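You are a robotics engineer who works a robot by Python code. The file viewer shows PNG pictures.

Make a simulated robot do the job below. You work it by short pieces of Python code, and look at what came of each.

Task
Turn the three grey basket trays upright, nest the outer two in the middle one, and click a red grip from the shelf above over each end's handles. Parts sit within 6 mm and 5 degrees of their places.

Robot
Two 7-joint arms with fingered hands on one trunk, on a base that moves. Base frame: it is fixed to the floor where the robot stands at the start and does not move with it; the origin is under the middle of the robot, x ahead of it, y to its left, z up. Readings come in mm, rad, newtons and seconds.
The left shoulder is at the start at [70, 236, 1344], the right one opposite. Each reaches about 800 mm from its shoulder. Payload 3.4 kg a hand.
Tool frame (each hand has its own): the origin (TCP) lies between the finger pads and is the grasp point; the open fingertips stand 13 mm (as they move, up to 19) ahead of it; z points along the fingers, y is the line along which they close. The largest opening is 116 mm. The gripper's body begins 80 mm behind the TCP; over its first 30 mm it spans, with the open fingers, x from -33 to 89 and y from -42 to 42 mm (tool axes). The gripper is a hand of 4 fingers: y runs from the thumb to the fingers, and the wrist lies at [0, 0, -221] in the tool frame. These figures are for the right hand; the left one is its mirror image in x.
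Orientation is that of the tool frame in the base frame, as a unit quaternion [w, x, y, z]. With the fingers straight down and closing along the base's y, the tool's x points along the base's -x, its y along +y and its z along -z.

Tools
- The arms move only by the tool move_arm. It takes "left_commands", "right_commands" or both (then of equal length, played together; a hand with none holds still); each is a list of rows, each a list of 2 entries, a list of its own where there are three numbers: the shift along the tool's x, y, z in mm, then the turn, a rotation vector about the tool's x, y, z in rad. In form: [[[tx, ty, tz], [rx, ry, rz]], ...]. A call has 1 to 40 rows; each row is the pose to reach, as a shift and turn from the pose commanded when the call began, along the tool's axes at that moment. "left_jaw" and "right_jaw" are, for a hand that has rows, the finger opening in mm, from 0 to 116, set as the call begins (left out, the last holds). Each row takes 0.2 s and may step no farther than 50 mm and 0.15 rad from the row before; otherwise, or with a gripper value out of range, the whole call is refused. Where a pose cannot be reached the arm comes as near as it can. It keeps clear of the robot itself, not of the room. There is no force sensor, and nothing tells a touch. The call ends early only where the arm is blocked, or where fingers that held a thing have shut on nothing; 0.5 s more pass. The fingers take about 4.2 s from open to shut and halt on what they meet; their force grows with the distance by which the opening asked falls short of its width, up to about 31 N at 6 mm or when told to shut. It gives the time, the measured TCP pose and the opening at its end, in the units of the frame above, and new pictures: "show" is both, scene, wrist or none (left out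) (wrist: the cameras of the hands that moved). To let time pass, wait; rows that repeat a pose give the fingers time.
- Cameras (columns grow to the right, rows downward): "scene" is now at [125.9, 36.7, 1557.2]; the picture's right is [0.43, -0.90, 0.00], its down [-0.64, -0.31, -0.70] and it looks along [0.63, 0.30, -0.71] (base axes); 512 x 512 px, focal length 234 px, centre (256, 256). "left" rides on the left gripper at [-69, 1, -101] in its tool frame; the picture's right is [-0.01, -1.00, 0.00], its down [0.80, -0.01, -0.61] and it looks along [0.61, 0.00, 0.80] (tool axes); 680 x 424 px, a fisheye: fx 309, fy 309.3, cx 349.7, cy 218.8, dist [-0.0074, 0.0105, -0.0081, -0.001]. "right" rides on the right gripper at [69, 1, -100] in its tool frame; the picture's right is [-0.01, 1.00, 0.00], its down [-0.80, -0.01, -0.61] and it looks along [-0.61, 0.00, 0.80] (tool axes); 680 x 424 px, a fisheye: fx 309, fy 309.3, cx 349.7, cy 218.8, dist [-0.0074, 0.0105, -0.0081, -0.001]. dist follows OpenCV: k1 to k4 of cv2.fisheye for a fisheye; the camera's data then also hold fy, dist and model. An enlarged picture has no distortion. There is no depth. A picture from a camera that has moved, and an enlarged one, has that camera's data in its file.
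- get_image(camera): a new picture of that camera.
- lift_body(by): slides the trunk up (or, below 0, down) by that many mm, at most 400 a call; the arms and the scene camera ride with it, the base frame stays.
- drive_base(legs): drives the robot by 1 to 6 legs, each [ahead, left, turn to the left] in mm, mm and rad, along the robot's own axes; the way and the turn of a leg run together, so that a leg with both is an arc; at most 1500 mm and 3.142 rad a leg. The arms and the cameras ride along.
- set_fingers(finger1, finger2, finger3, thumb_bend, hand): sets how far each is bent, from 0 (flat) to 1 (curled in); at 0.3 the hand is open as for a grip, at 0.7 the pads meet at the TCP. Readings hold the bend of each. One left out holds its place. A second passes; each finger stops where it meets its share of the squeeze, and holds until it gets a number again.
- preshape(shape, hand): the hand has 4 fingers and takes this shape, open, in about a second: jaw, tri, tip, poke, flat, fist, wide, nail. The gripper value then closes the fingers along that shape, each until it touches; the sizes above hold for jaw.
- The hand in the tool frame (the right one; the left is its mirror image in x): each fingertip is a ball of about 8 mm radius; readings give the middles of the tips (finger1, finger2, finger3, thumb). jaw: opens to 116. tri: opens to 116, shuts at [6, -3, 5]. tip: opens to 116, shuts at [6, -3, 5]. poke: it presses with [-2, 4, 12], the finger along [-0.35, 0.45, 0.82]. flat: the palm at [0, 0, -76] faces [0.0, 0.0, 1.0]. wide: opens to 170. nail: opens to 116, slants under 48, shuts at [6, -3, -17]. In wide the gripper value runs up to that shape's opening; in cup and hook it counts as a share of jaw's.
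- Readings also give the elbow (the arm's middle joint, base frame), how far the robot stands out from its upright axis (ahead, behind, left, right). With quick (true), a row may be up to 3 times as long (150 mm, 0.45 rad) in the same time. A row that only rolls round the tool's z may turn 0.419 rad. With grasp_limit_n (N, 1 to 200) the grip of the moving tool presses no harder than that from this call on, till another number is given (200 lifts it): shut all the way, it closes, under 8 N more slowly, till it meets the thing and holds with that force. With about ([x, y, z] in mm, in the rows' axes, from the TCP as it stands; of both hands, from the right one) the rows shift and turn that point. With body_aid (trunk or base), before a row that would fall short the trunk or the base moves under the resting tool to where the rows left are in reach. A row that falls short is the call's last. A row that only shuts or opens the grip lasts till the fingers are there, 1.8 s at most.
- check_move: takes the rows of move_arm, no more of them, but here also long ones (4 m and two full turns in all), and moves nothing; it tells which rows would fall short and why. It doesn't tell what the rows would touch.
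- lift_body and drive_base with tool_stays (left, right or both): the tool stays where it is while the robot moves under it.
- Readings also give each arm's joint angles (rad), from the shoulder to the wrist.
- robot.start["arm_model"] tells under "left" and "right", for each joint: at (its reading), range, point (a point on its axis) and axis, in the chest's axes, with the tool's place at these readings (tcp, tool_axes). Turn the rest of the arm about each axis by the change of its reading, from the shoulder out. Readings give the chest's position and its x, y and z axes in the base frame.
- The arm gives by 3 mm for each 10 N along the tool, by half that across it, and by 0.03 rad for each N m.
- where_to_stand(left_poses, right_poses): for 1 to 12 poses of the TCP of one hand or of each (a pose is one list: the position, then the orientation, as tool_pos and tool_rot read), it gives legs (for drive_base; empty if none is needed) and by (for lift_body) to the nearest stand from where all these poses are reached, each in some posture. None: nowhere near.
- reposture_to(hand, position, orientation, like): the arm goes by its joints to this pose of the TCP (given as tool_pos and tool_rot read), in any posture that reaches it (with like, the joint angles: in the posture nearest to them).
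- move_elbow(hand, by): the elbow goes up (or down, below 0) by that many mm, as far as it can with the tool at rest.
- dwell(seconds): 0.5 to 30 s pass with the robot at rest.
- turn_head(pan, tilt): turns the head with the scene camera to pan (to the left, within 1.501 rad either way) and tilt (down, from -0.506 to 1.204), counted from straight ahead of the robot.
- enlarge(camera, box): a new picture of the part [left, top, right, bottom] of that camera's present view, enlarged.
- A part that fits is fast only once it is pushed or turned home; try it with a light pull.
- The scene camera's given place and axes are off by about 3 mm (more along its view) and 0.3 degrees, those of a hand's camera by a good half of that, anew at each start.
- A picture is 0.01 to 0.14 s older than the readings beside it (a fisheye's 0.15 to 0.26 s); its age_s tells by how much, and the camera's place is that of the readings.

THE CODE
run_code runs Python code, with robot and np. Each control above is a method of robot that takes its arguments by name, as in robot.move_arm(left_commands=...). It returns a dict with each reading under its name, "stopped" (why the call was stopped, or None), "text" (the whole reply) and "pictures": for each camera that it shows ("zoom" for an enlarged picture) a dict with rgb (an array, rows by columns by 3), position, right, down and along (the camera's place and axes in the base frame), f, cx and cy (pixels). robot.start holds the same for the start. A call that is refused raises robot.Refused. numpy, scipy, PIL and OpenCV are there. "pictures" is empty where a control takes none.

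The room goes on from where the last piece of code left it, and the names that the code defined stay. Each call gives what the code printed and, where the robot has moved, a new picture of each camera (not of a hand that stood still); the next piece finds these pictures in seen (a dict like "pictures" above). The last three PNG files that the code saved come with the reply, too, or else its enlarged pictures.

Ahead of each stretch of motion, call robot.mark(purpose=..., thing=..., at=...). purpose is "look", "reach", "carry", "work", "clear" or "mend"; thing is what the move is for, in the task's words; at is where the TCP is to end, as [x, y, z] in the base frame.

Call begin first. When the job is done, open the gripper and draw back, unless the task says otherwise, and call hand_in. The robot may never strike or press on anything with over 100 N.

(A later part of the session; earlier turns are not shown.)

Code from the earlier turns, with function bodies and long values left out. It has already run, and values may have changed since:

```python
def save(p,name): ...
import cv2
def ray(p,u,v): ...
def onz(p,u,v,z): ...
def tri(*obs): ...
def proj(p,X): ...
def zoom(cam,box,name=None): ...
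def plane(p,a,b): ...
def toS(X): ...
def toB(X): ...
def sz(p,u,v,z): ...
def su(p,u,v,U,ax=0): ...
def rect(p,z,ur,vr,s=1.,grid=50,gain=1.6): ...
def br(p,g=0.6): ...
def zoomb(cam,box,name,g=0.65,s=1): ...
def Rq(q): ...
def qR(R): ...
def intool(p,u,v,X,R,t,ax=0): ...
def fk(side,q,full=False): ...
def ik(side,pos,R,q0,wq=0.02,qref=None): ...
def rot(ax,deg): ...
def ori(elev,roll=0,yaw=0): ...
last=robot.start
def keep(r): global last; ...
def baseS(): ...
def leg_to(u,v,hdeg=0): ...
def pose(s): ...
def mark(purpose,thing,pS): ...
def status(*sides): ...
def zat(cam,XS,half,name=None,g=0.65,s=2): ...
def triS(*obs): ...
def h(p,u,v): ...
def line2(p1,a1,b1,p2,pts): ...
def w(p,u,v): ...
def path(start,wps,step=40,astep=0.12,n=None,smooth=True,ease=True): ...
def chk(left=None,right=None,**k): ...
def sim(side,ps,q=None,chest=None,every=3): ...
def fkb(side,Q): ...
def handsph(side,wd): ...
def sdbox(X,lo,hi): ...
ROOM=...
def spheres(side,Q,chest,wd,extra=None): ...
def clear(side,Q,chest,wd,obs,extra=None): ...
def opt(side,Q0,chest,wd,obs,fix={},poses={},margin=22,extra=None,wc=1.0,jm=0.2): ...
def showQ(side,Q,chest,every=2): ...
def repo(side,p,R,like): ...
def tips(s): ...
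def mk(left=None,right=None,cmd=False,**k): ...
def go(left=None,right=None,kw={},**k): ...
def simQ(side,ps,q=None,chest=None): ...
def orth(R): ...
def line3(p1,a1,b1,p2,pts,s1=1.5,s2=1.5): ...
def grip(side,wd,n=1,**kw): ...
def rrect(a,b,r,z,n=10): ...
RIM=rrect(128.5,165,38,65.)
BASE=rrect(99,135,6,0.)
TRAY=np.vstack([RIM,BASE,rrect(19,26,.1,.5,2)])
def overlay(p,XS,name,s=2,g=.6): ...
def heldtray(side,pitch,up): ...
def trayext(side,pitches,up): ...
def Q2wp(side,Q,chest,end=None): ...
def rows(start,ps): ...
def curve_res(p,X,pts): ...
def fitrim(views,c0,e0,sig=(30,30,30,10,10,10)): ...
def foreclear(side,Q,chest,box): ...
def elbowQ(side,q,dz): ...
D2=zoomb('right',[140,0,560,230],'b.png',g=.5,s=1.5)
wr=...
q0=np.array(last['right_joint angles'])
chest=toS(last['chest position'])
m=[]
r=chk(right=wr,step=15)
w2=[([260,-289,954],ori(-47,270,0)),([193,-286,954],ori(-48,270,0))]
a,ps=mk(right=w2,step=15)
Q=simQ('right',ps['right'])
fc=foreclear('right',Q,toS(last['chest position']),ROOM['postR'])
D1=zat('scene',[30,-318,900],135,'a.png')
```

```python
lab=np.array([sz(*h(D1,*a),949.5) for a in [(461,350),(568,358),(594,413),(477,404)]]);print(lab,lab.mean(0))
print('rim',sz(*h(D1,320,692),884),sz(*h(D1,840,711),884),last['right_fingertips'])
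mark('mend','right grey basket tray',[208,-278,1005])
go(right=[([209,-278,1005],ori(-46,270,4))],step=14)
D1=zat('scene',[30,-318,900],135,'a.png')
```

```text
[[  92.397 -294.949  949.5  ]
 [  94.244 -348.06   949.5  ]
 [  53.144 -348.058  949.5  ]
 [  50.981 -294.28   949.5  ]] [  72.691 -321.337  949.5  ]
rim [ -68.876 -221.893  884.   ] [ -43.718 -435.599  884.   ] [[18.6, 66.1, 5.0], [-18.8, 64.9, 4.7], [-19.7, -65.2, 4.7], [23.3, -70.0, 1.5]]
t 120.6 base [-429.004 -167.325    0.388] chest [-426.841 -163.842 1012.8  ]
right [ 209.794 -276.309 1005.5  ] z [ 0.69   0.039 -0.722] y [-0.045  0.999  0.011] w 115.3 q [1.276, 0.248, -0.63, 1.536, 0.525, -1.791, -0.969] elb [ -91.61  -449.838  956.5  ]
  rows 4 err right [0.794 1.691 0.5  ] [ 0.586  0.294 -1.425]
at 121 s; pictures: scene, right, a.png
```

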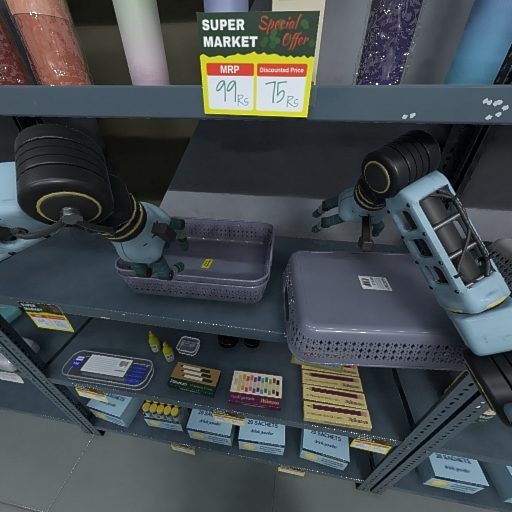

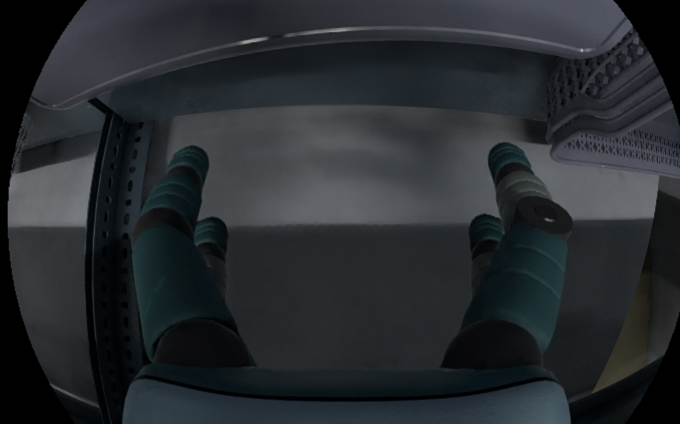

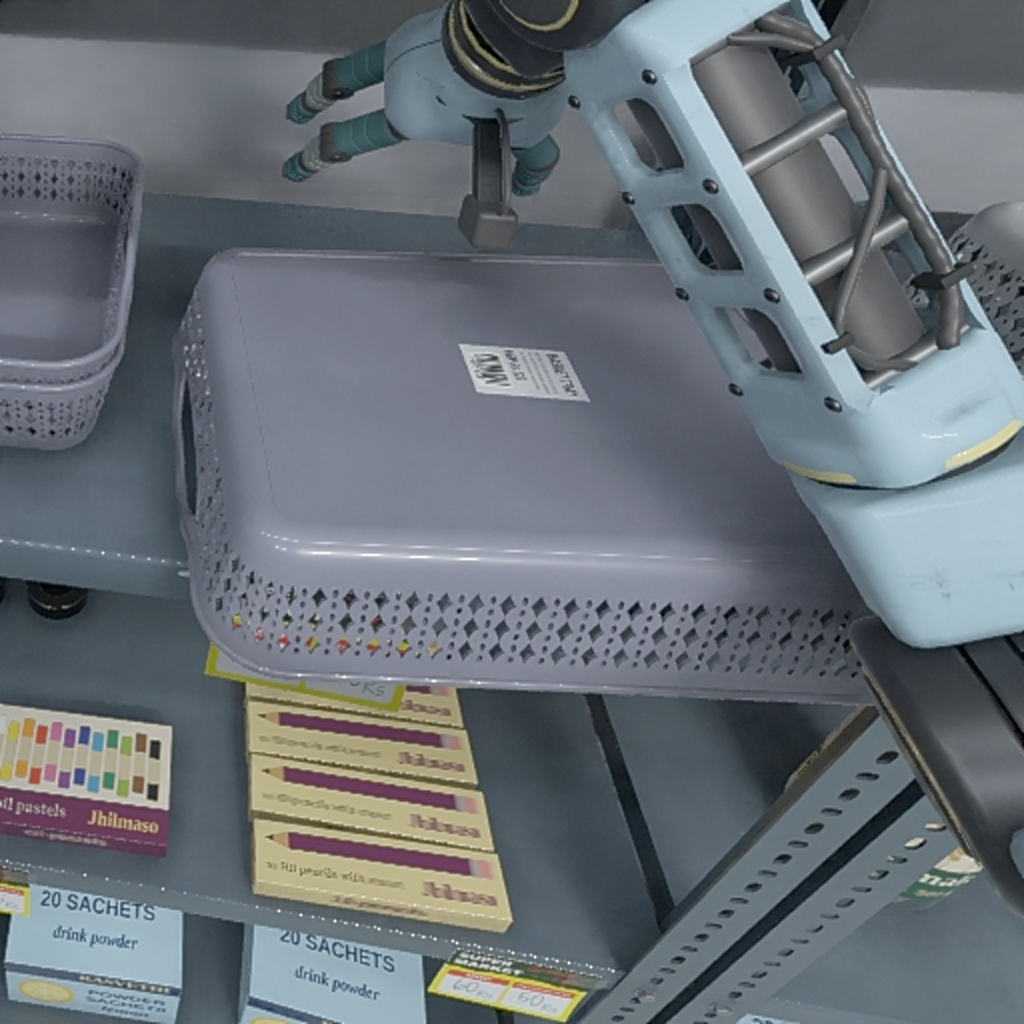

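```python
lab=np.array([sz(*h(D1,*a),949.5) for a in [(458,344),(566,351),(591,402),(475,394)]]);print(lab.mean(0),'rim',sz(*h(D1,320,677),884),sz(*h(D1,840,699),884))
mark('reach','right grey basket tray',[-46,-333,911])
r=keep(robot.drive_base(legs=[leg_to(-606,-180)]));status()
D1=zat('scene',[30,-318,900],100,'a.png')
```

```text
[  76.736 -320.481  949.5  ] rim [ -62.408 -222.218  884.   ] [ -38.565 -436.946  884.   ]
t 122.7 base [-601.621 -175.449    0.044] chest [-601.484 -177.19  1013.5  ]
left [-139.668   37.601 1003.   ] z [ 0.612 -0.002 -0.791] y [-0.791  0.011 -0.612] w 23.4 q [1.751, 1.103, -1.145, 2.239, -1.745, 1.693, 1.073] elb [-389.675  292.837 1050.3  ]
right [  35.524 -295.291 1004.4  ] z [ 0.689  0.035 -0.724] y [-0.038  0.999  0.011] w 115.3 q [1.274, 0.248, -0.63, 1.536, 0.524, -1.791, -0.969] elb [-271.884 -468.429  957.2  ]
at 123 s; pictures: scene, right, left, a.png
```

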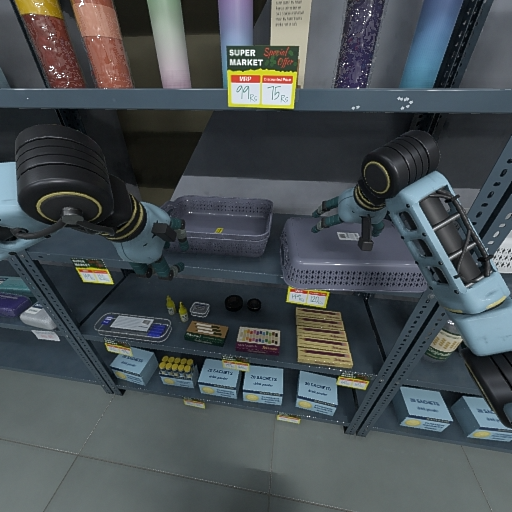

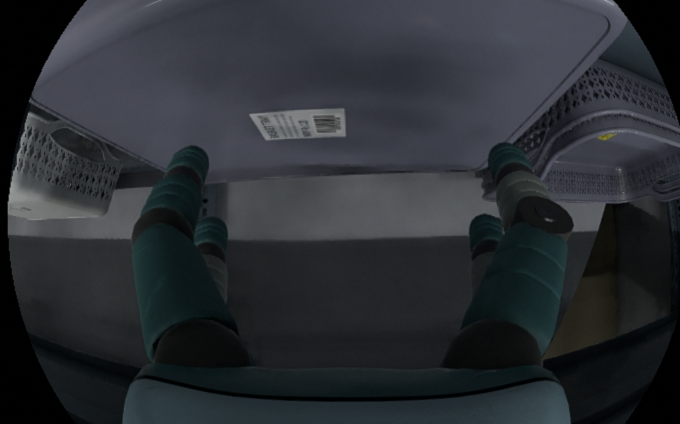

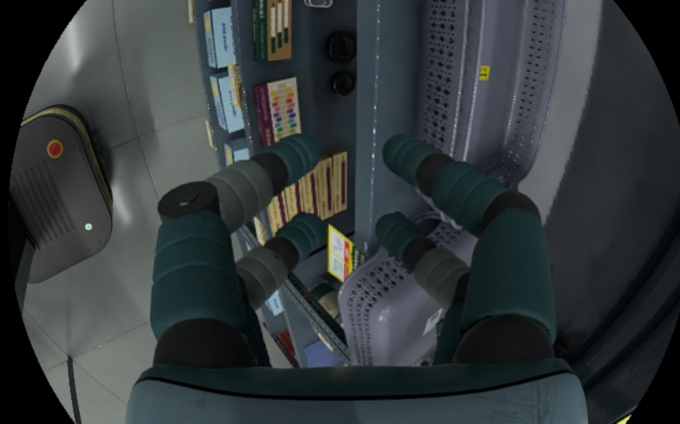

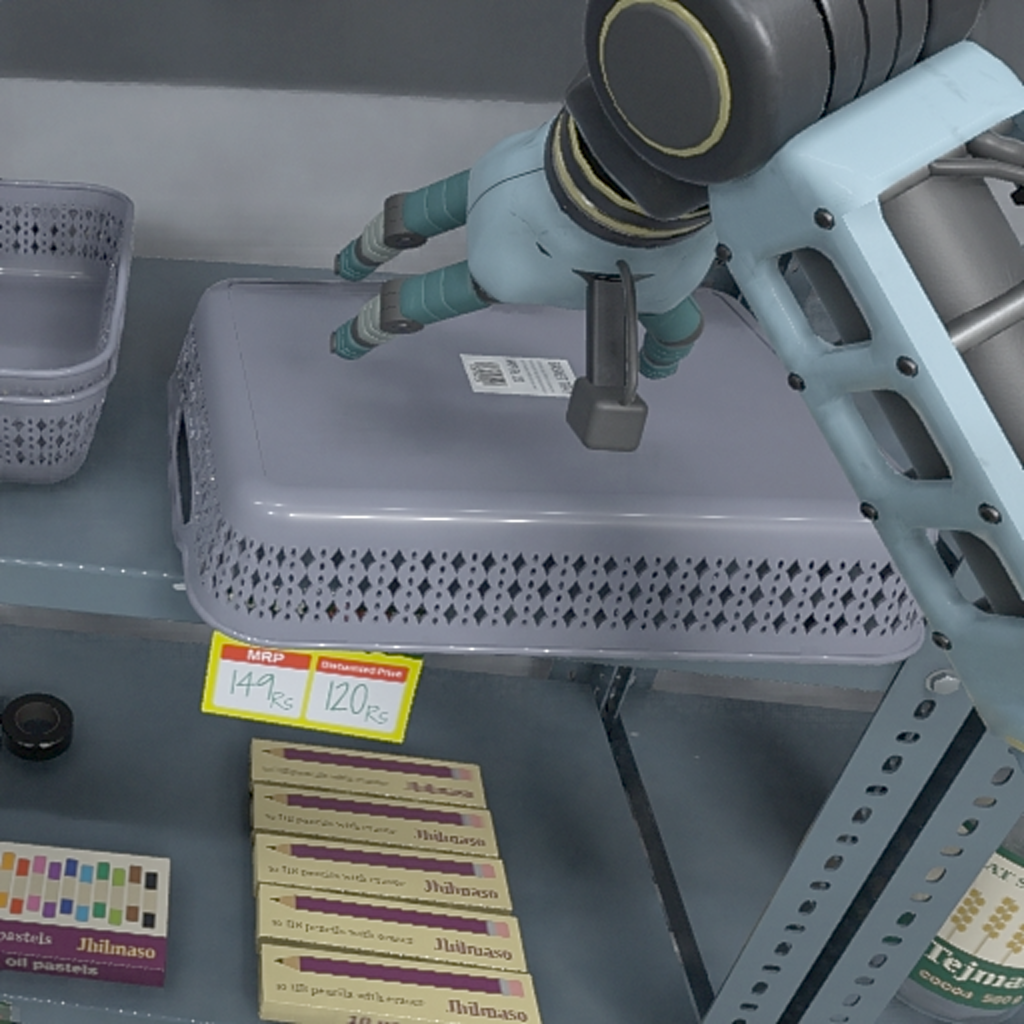

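```python
W=seen['right'];lab=np.array([sz(W,*a,949.5) for a in [(248,113),(345,108),(346,137),(267,140)]]);print('label',lab.mean(0))
print('rim',sz(*h(D1,290,645),884),sz(*h(D1,860,660),884))
chest=toS(last['chest position']);qa=np.array(last['right_joint angles'])
pl_=pose('left')[0]
obs=dict(ROOM,tray=([38,-123,865],[300,216,966]),trayR=([-66,-497,882],[220,-145,953]),lhand=(pl_+[-200,-95,-30],pl_+[30,60,220]))
B=(np.array([-75,-336,852]),ori(66,180,6.3))
qb=ik('right',B[0]-chest,B[1],np.array([.6,.4,-1.2,1.2,-2.1,-1.75,-.8]))[0]
Q0=np.linspace(qa,qb,20);Q0[:,3]+=1.0*np.sin(np.linspace(0,np.pi,20));Q0[:,0]-=.3*np.sin(np.linspace(0,np.pi,20))
Q,c=opt('right',Q0,chest,70,obs,fix={0:qa},poses={19:B},jm=.15,margin=30);print(c,clear('right',Q[:12],chest,116,obs),clear('right',Q,chest,40,obs));showQ('right',Q,chest)
wr=Q2wp('right',Q,chest,B);r=chk(right=wr+[([-45,-333,911],ori(69,180,6.3)),([-80,-315,1025],ori(78,180,0))],step=30,astep=.125)
a,ps=mk(right=wr,step=30,astep=.125);Q2=simQ('right',ps['right']);print(len(Q2),clear('right',Q2[:14],chest,116,obs),clear('right',Q2[14:],chest,50,obs))
```

```text
label [  75.993 -320.416  949.5  ]
rim [ -62.3   -212.981  884.   ] [ -36.021 -456.529  884.   ]
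1.567185591774793 {'trayR': 19} {'shelf': 37, 'tagR': 39, 'trayR': 24}
0 [  33. -294. 1010.] el,yaw -46 3 x [-0.72 -0.02 -0.7 ] [ 1.28  0.25 -0.63  1.54  0.52 -1.79 -0.97] elb [-269. -465.  958.]
2 [   2. -291. 1018.] el,yaw -33 -6 x [-0.56 -0.12 -0.82] [ 1.17  0.27 -0.7   1.82  0.27 -1.83 -0.96] elb [-278. -471.  929.]
4 [ -34. -289. 1023.] el,yaw -20 -10 x [-0.37 -0.23 -0.9 ] [ 1.07  0.31 -0.8   2.06 -0.   -1.85 -0.97] elb [-290. -479.  903.]
6 [ -74. -288. 1026.] el,yaw -7 -13 x [-0.19 -0.34 -0.92] [ 0.98  0.37 -0.94  2.24 -0.3  -1.86 -1.  ] elb [-305. -491.  882.]
8 [-112. -288. 1014.] el,yaw 4 -15 x [-0.05 -0.46 -0.88] [ 0.91  0.43 -1.13  2.35 -0.62 -1.86 -1.02] elb [-321. -506.  865.]
10 [-129. -292.  977.] el,yaw 14 -18 x [ 0.01 -0.6  -0.8 ] [ 0.85  0.5  -1.33  2.3  -0.92 -1.85 -0.99] elb [-339. -521.  852.]
12 [-135. -297.  936.] el,yaw 25 -20 x [ 0.07 -0.73 -0.68] [ 0.81  0.55 -1.5   2.14 -1.19 -1.84 -0.92] elb [-352. -532.  844.]
14 [-136. -305.  894.] el,yaw 37 -19 x [ 0.12 -0.85 -0.52] [ 0.78  0.57 -1.61  1.91 -1.41 -1.84 -0.84] elb [-361. -537.  838.]
16 [-121. -316.  862.] el,yaw 49 -14 x [ 0.14 -0.94 -0.32] [ 0.78  0.55 -1.66  1.62 -1.58 -1.85 -0.75] elb [-361. -532.  835.]
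18 [ -91. -329.  853.] el,yaw 61 -4 x [ 0.13 -0.99 -0.11] [ 0.81  0.49 -1.66  1.28 -1.71 -1.85 -0.65] elb [-350. -517.  837.]
19 [ -76. -336.  852.] el,yaw 66 6 x [ 0.11 -0.99 -0.  ] [ 0.83  0.45 -1.65  1.1  -1.77 -1.86 -0.6 ] elb [-343. -507.  838.]
[27] every row is in reach
right fingertips at the last pose, as now bent (base frame): [[536.0, -168.0, 1017.0], [523.0, -132.0, 1017.0], [401.0, -174.0, 1044.0], [415.0, -209.0, 1044.0]]
20 {'shelf': 77, 'tagR': 69, 'trayR': 15} {'shelf': 31, 'tagR': 34, 'trayR': 27}
at 123 s; pictures: scene
```

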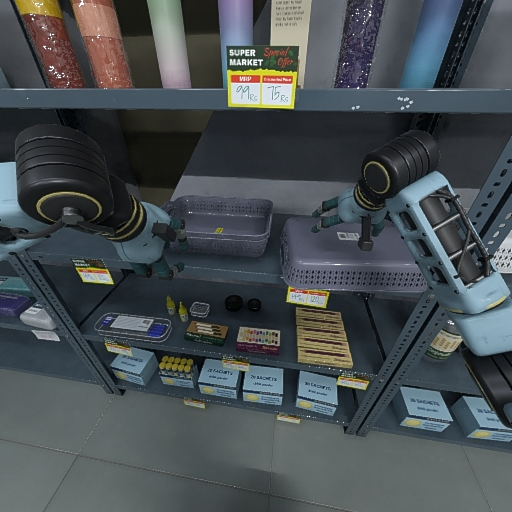

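```python
go(right=wr,step=26,astep=.115,kw=dict(right_jaw=26))
D1=zat('scene',[-50,-333,870],90,'a.png');D2=zoomb('right',[200,40,500,340],'b.png',g=.6,s=1.5)
```

```text
t 127.7 base [-601.621 -175.449    0.044] chest [-601.665 -176.492 1013.   ]
right [ -77.011 -336.77   853.5  ] z [0.399 0.045 0.916] y [ 0.911  0.097 -0.402] w 26.5 q [0.787, 0.452, -1.555, 1.11, -1.848, -1.82, -0.597] elb [-352.036 -507.498  831.3  ]
  rows 22 err right [-2.011 -0.77   1.5  ] [-0.084 -0.323 -0.143]
at 128 s; pictures: scene, right, a.png, b.png
```

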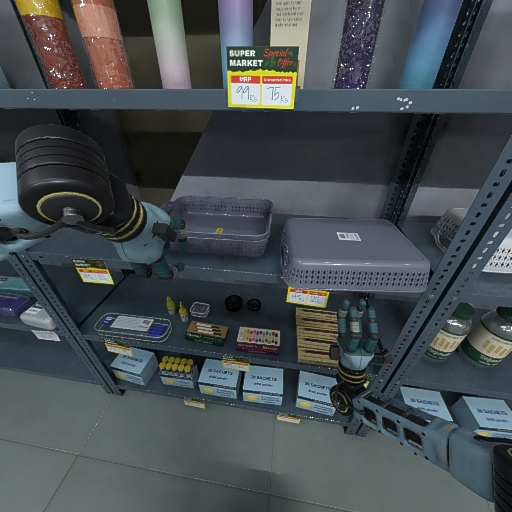

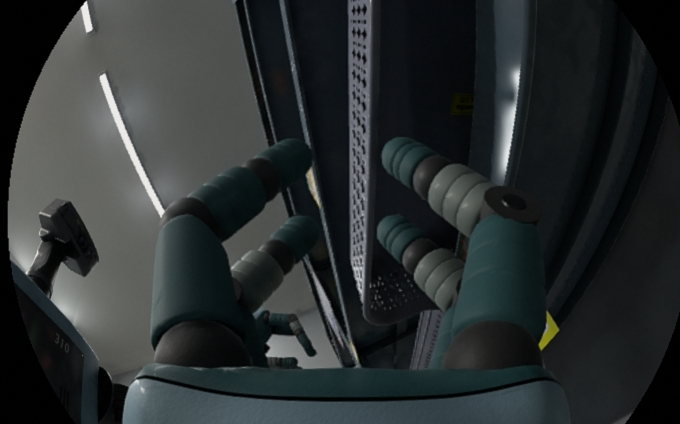

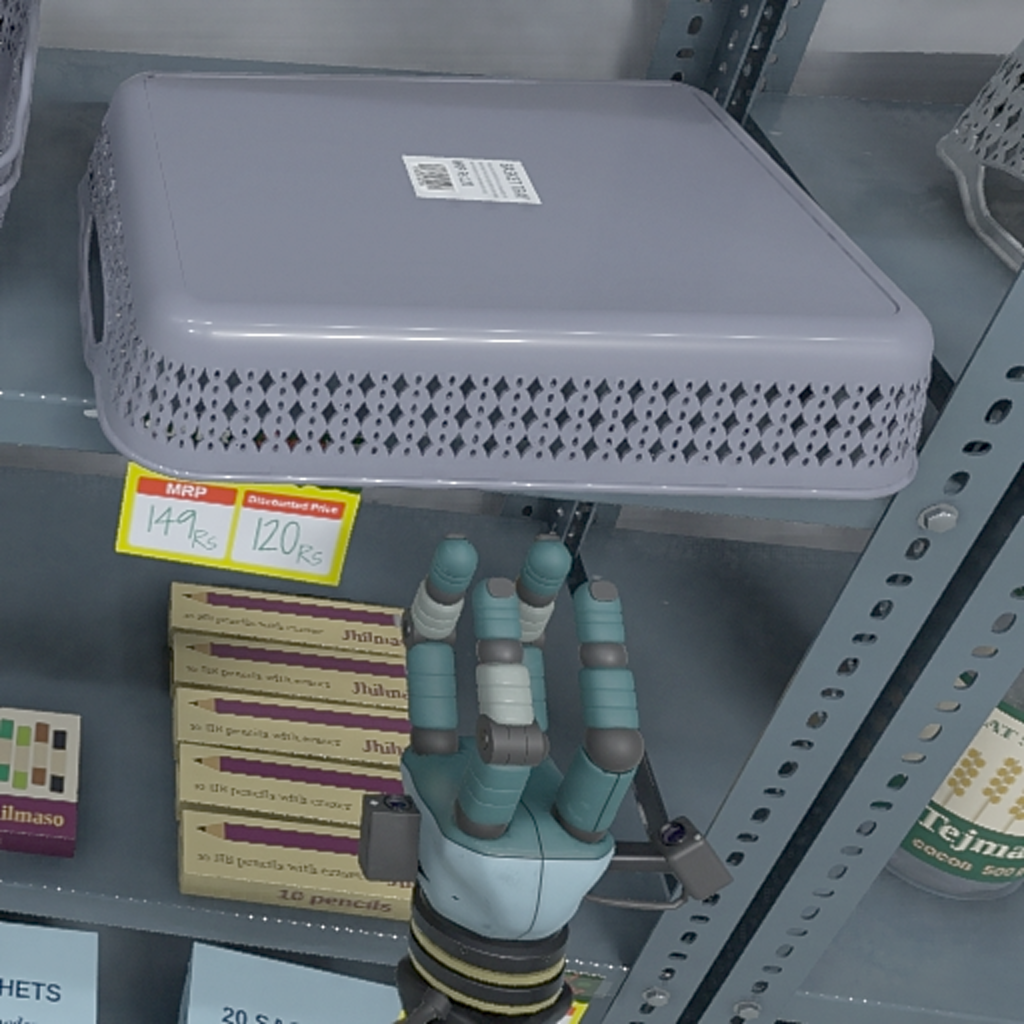

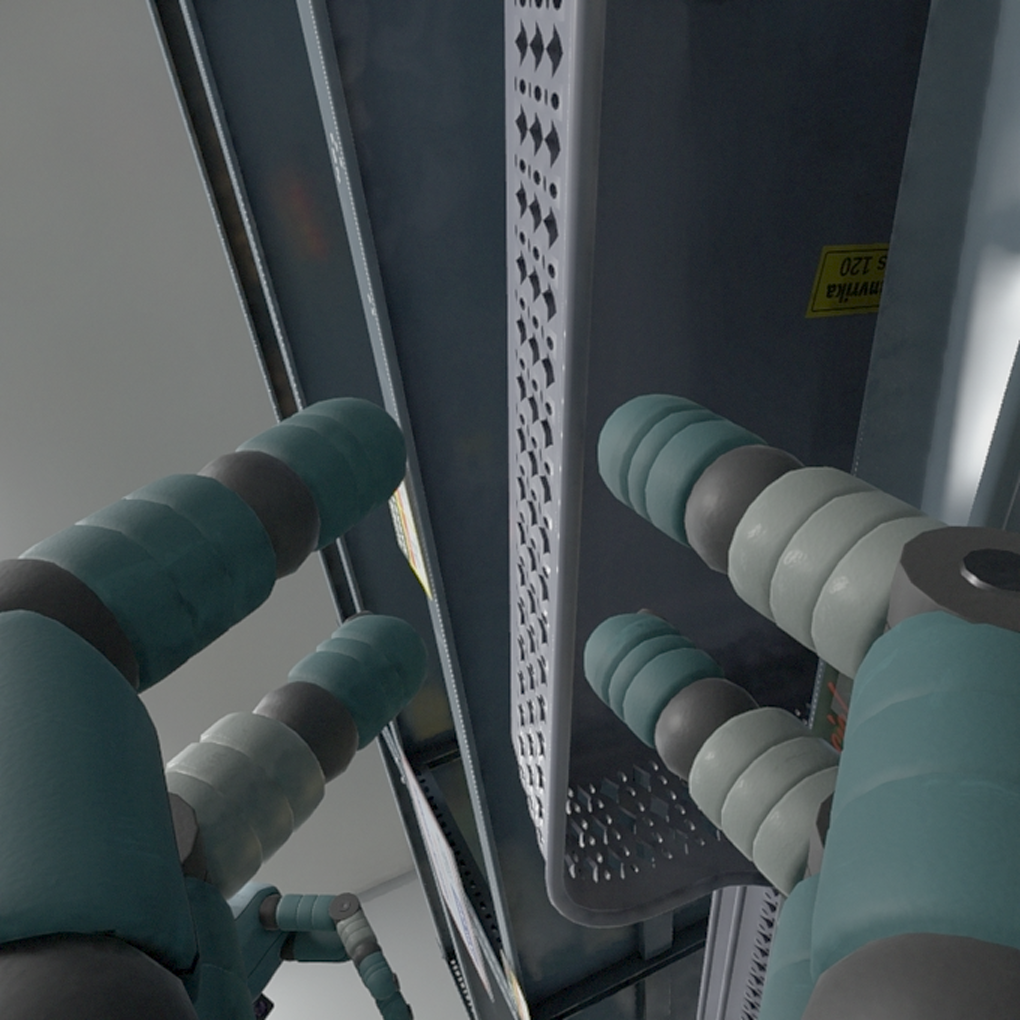

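```python
a=sz(*w(D2,604,50),882);b=sz(*w(D2,569,800),882);print(a,b,np.degrees(np.arctan2(a[0]-b[0],b[1]-a[1])))
ur=np.interp(-334,[a[1],b[1]],[a[0],b[0]]);up=ur+67.8-60-2.3-.5;print(ur,up)
wr=[([up-8,-334.5,880],ori(68,180,6.2)),([up,-333.5,911],ori(69,180,6.2))]
a,ps=mk(right=wr,step=10);Q=simQ('right',ps['right']);cl=clear('right',Q,toS(last['chest position']),26,ROOM);print(cl)
assert min(cl.values())>3
go(right=wr,step=15)
grip('right',0)
print(tips('right'))
assert abs(last['right_width'])<5 and not last['stopped']
PIN=np.array([-119.8,0,35.])
mark('carry','right grey basket tray',[-80,-314,1025])
go(right=[([up-8,-325,960],ori(75,180,4)),([-80,-314,1025],ori(80,180,0))],step=18)
print(last['right_fingertips'])
D1=zat('scene',[-20,-314,960],125)
XS=[]
for a in (12,20):
    c,Rt=heldtray('right',a,False);XS.append(TRAY@Rt.T+c)
overlay(D1,XS,'a.png')
```

```text
[ -43.444 -392.513  882.   ] [ -58.968 -241.239  882.   ] 5.85931914258009
-49.44837419775766 -44.44837419775766
{'shelf': 6, 'tagR': 14}
t 129.3 base [-601.621 -175.449    0.044] chest [-601.444 -176.463 1013.   ]
right [ -42.464 -333.312  909.   ] z [0.36  0.038 0.932] y [ 0.927  0.102 -0.362] w 26.5 q [0.887, 0.45, -1.504, 1.126, -1.831, -1.733, -0.588] elb [-332.397 -510.084  851.3  ]
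  rows 6 err right [ 1.984  0.188 -2.   ] [0.081 0.206 0.064]
t 131.0 base [-601.621 -175.449    0.044] chest [-601.633 -176.398 1013.1  ]
right [ -42.686 -333.341  909.4  ] z [0.36  0.038 0.932] y [ 0.927  0.102 -0.362] w 0.9 q [0.887, 0.45, -1.504, 1.126, -1.831, -1.733, -0.586] elb [-330.711 -506.752  853.4  ]
[[18.8, 6.2, 3.8], [-19.2, 5.8, 3.6], [-19.0, -5.8, 3.6], [19.1, -6.0, 3.2]] [0.71, 0.71, 0.71, 0.74]
[[ -33.523 -351.25   910.668]
 [ -38.112 -313.525  910.694]
 [ -48.84  -314.912  914.887]
 [ -45.012 -352.82   914.519]]
t 133.1 base [-601.621 -175.449    0.044] chest [-601.222 -176.434 1012.8  ]
right [ -80.033 -312.856 1024.6  ] z [ 0.181 -0.004  0.984] y [ 0.984 -0.002 -0.181] w 0.6 q [1.025, 0.541, -1.449, 1.443, -1.873, -1.681, -0.895] elb [-320.482 -530.947  886.5  ]
  rows 8 err right [-0.033  1.144 -0.4  ] [ 0.184  0.417 -0.121]
[[18.4, 4.3, 2.9], [-19.0, 5.8, 2.5], [-19.2, -7.1, 4.9], [19.0, -6.7, 3.7]]
at 133 s; pictures: scene, right, a.png
```

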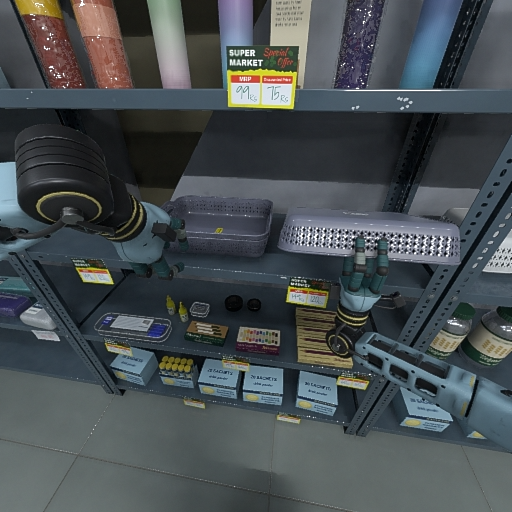

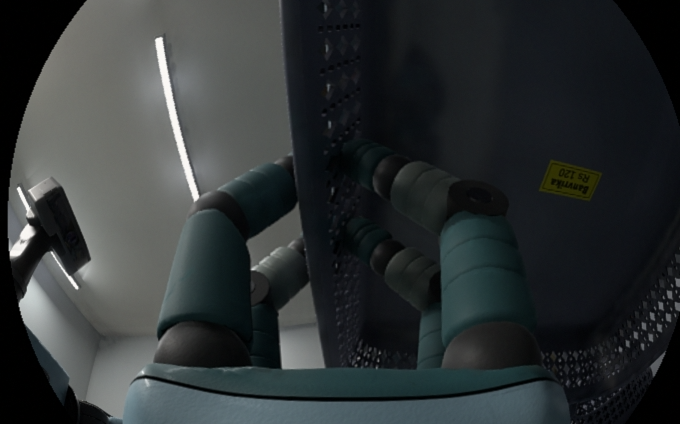

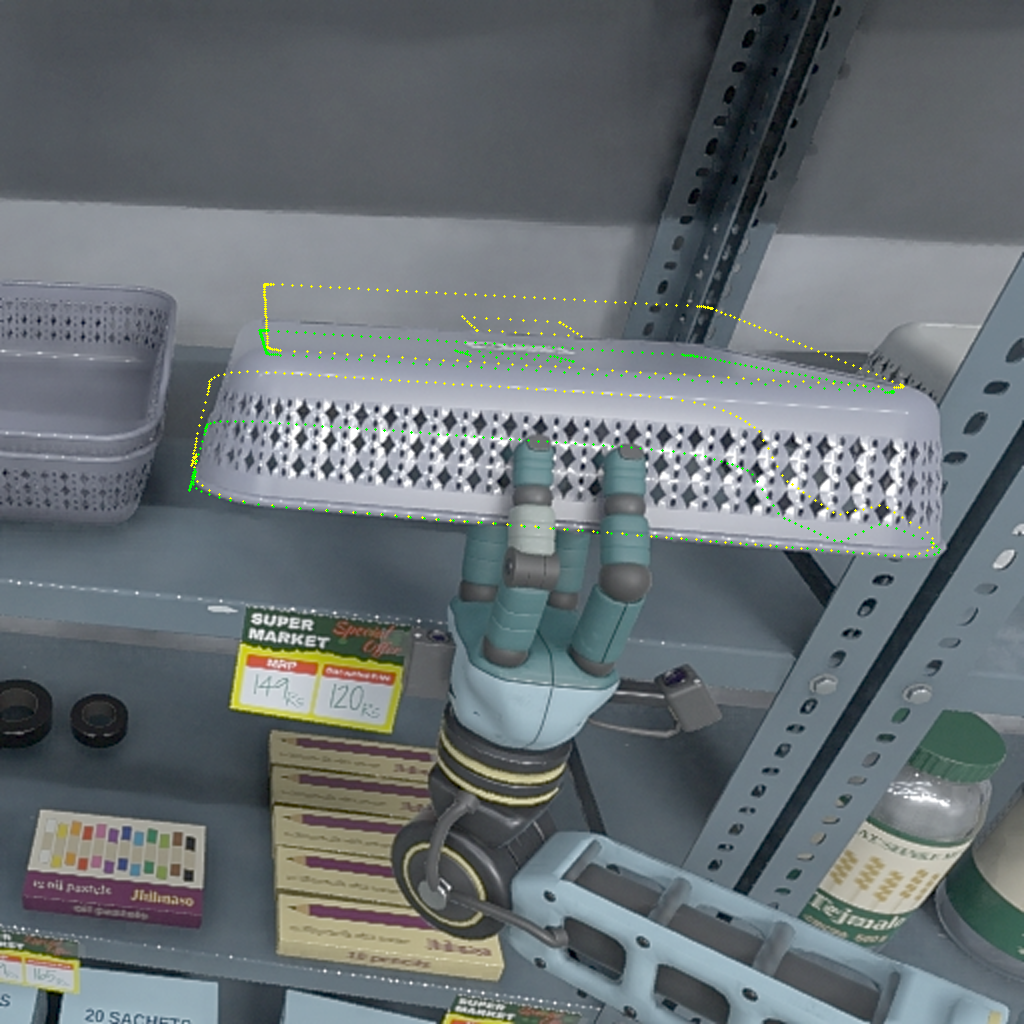

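```python
mark('carry','right grey basket tray',[-305,46,1025])
r=keep(robot.drive_base(legs=[[-135,0,0],[-90,358,0]]));status()
print(last['right_fingertips'])
EX=trayext('right',(20,-28),False)
chest=toS(last['chest position']);qa=np.array(last['right_joint angles'])
pl_=pose('left')[0]
ob=dict(ROOM,tray=obs['tray'],lhand=(pl_+[-200,-95,-30],pl_+[30,60,220]))
E=(np.array([-335,45,1010.]),ori(-50,0))
qb=ik('right',E[0]-chest,E[1],np.array([1.6,.7,-1.2,1.9,1.1,-1.7,1.0]))[0];print(qb)
Q,c=opt('right',np.linspace(qa,qb,22),chest,0,ob,fix={0:qa},poses={21:E},jm=.22,margin=32,extra=EX,wc=.6);print(c,clear('right',Q,chest,0,ob,EX));showQ('right',Q,chest)
wr=Q2wp('right',Q,chest,E);r=chk(right=wr,step=30,astep=.11)
```

```text
t 136.7 base [-824.485  181.725   -0.529] chest [-823.98   181.655 1013.4  ]
left [-361.189  393.461 1002.5  ] z [ 0.614 -0.004 -0.789] y [-0.789  0.013 -0.614] w 23.4 q [1.751, 1.105, -1.145, 2.241, -1.745, 1.693, 1.073] elb [-607.801  644.449 1052.2  ]
right [-303.742   42.495 1026.3  ] z [0.175 0.001 0.985] y [ 0.985 -0.006 -0.175] w 0.9 q [1.026, 0.538, -1.449, 1.433, -1.88, -1.684, -0.89] elb [-543.174 -172.668  888.4  ]
[[19.0, 5.7, 2.9], [-19.3, 4.8, 2.7], [-19.2, -7.1, 4.9], [19.0, -6.7, 3.7]]
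[ 1.66   0.741 -1.096  2.09   1.203 -1.811  1.197]
0.8752384177947983 {'upper': 35, 'shelf': 42, 'tagU': 34, 'tray': 32, 'lhand': 49}
0 [-305.   46. 1028.] el,yaw 80 0 x [ 0. -1.  0.] [ 1.03  0.54 -1.45  1.43 -1.88 -1.68 -0.89] elb [-541. -171.  887.]
2 [-297.   34. 1037.] el,yaw 69 -31 x [ 0.22 -0.94 -0.26] [ 1.04  0.53 -1.45  1.56 -1.66 -1.72 -0.72] elb [-538. -169.  889.]
4 [-288.   24. 1044.] el,yaw 56 -36 x [ 0.38 -0.77 -0.51] [ 1.06  0.52 -1.44  1.68 -1.43 -1.75 -0.55] elb [-535. -168.  895.]
6 [-278.   17. 1048.] el,yaw 43 -35 x [ 0.46 -0.52 -0.72] [ 1.1   0.54 -1.42  1.82 -1.19 -1.77 -0.37] elb [-531. -171.  905.]
8 [-268.   12. 1051.] el,yaw 31 -31 x [ 0.47 -0.22 -0.85] [ 1.16  0.56 -1.38  1.94 -0.92 -1.79 -0.18] elb [-528. -177.  919.]
10 [-257.   10. 1045.] el,yaw 19 -27 x [ 0.39  0.09 -0.92] [ 1.22  0.6  -1.34  2.03 -0.62 -1.79  0.02] elb [-527. -186.  936.]
12 [-251.   11. 1036.] el,yaw 6 -23 x [ 0.26  0.37 -0.89] [ 1.3   0.63 -1.3   2.1  -0.3  -1.79  0.22] elb [-527. -196.  957.]
14 [-253.   14. 1027.] el,yaw -6 -19 x [ 0.11  0.61 -0.79] [ 1.38  0.67 -1.26  2.14  0.04 -1.79  0.44] elb [-528. -205.  979.]
16 [-265.   20. 1018.] el,yaw -19 -15 x [-0.   0.8 -0.6] [ 1.48  0.7  -1.22  2.15  0.39 -1.79  0.66] elb [-530. -212. 1003.]
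18 [-287.   29. 1012.] el,yaw -31 -10 x [-0.06  0.93 -0.37] [ 1.57  0.73 -1.18  2.14  0.73 -1.79  0.88] elb [-534. -218. 1024.]
20 [-317.   39. 1009.] el,yaw -44 -4 x [-0.04  0.99 -0.12] [ 1.65  0.74 -1.14  2.11  1.06 -1.79  1.09] elb [-539. -222. 1043.]
21 [-335.   45. 1010.] el,yaw -50 0 x [-0.  1. -0.] [ 1.68  0.75 -1.12  2.09  1.22 -1.79  1.2 ] elb [-542. -224. 1051.]
[33] every row is in reach
right fingertips at the last pose, as now bent (base frame): [[109.0, 105.0, 1010.0], [122.0, 70.0, 1010.0], [114.0, 67.0, 1001.0], [101.0, 102.0, 1001.0]]
at 137 s; pictures: scene, right, left
```

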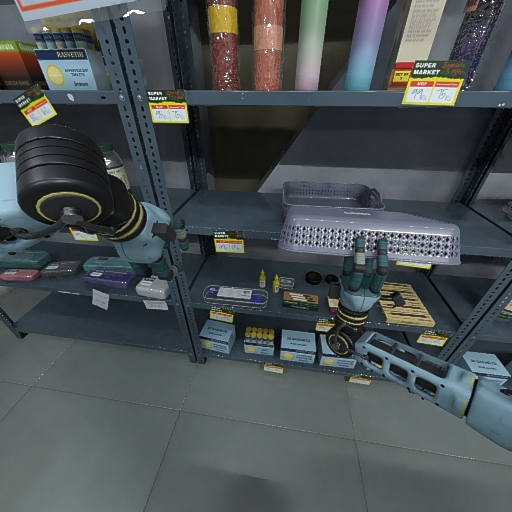

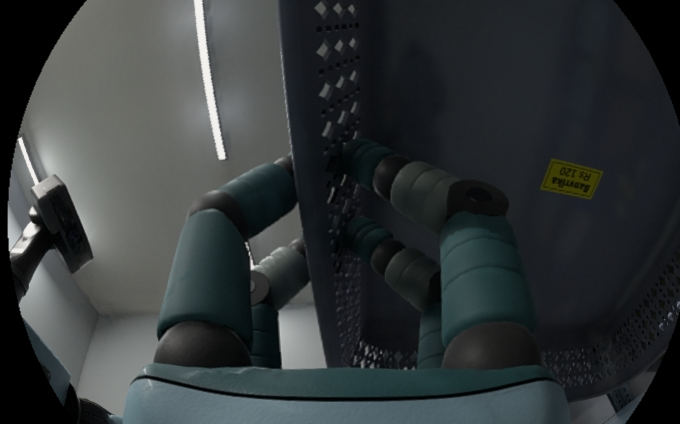

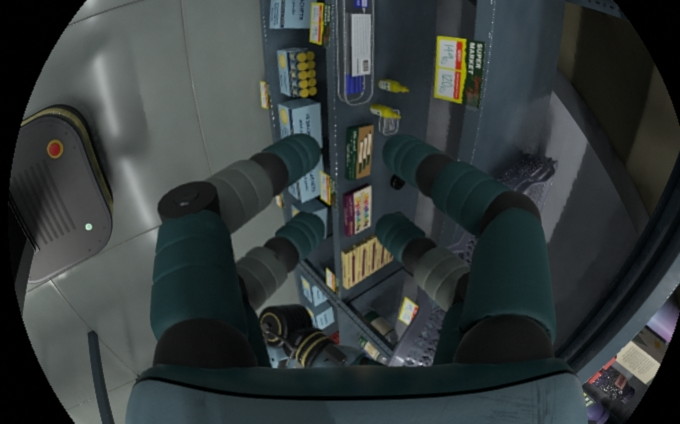

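```python
mark('work','right grey basket tray',E[0])
go(right=wr,step=30,astep=.11);print(last['right_fingertips'])
r=keep(robot.turn_head(pan=-0.25,tilt=0.6))
PIN=np.array([-119,0,31.])
D1=zat('scene',[-200,45,990],150)
XS=[]
for a in (0,6):
    c,Rt=heldtray('right',a,True);XS.append(RIM@Rt.T+c)
overlay(D1,XS,'a.png')
```

```text
t 144.3 base [-824.547  181.852   -0.529] chest [-824.362  181.47  1014.   ]
right [-334.842   44.084 1009.1  ] z [ 0.643  0.002 -0.766] y [ 0.766 -0.004  0.643] w 2.3 q [1.391, 0.586, -0.805, 2.096, 1.002, -2.016, 1.087] elb [-522.22  -194.024  989.1  ]
  rows 33 err right [ 0.158 -0.916 -0.9  ] [ 0.249 -0.029 -0.092]
[[18.9, 7.4, 4.6], [-19.3, 8.6, 5.0], [-19.8, -4.6, 1.4], [18.8, -4.7, 1.9]]
at 146 s; pictures: scene, right, a.png
```

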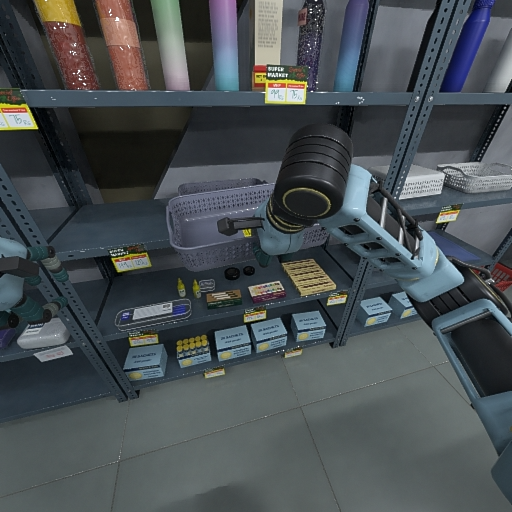

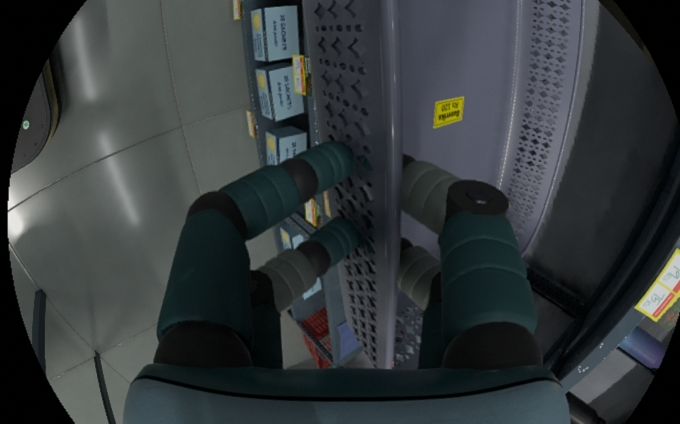

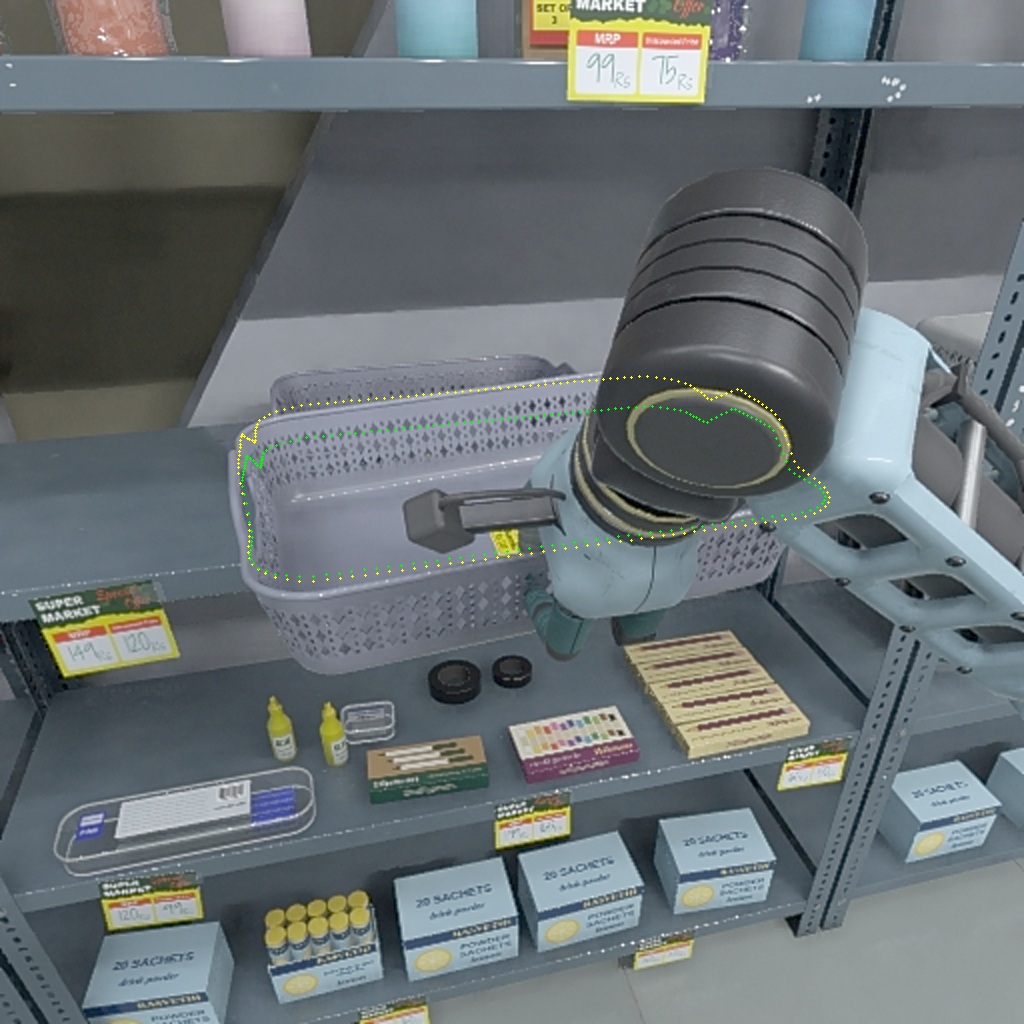

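```python
WRn=seen['right']
xh=fitrim([(D1,2,[(300,411),(450,391),(590,376),(243,435),(248,575),(275,593),(330,590),(480,563),(730,524)]),(WRn,1,[(389,10),(394,120),(391,250),(386,340),(586,10),(575,120),(540,230)])],heldtray('right',0,True)[0],[.01,.01,.01])
zmin=(BASE@rot('xyz',xh[3:]).T+xh[:3])[:,2].min();print(zmin)
assert zmin>958
mark('carry','right grey basket tray',[50,45,962])
r=keep(robot.drive_base(legs=[leg_to(-440,182,-.2)]));status()
D1=zat('scene',[150,45,950],120,'a.png');save(cv2.resize(br(robot.get_image(camera='right')['pictures']['right']),None,fx=1.5,fy=1.5),'b.png')
D2=zoomb('left',[330,290,450,370],'c.png',g=.5,s=1.5)
```

```text
fit [-213.8   48.2  974.8   -1.5   -0.2    2. ] rms 1.1
970.8174071894482
t 148.7 base [-438.867  180.138   -0.414] chest [-434.716  180.813 1013.7  ]
left [  27.582  393.637 1001.8  ] z [ 0.613 -0.002 -0.79 ] y [-0.79   0.014 -0.613] w 23.4 q [1.749, 1.105, -1.147, 2.241, -1.747, 1.691, 1.073] elb [-222.535  647.642 1052.   ]
right [  55.51    44.241 1008.1  ] z [ 0.643  0.003 -0.765] y [ 0.765 -0.002  0.643] w 1.8 q [1.393, 0.586, -0.805, 2.093, 1.002, -2.016, 1.086] elb [-133.445 -193.531  990.8  ]
at 149 s; pictures: scene, right, left, a.png, b.png, c.png
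```

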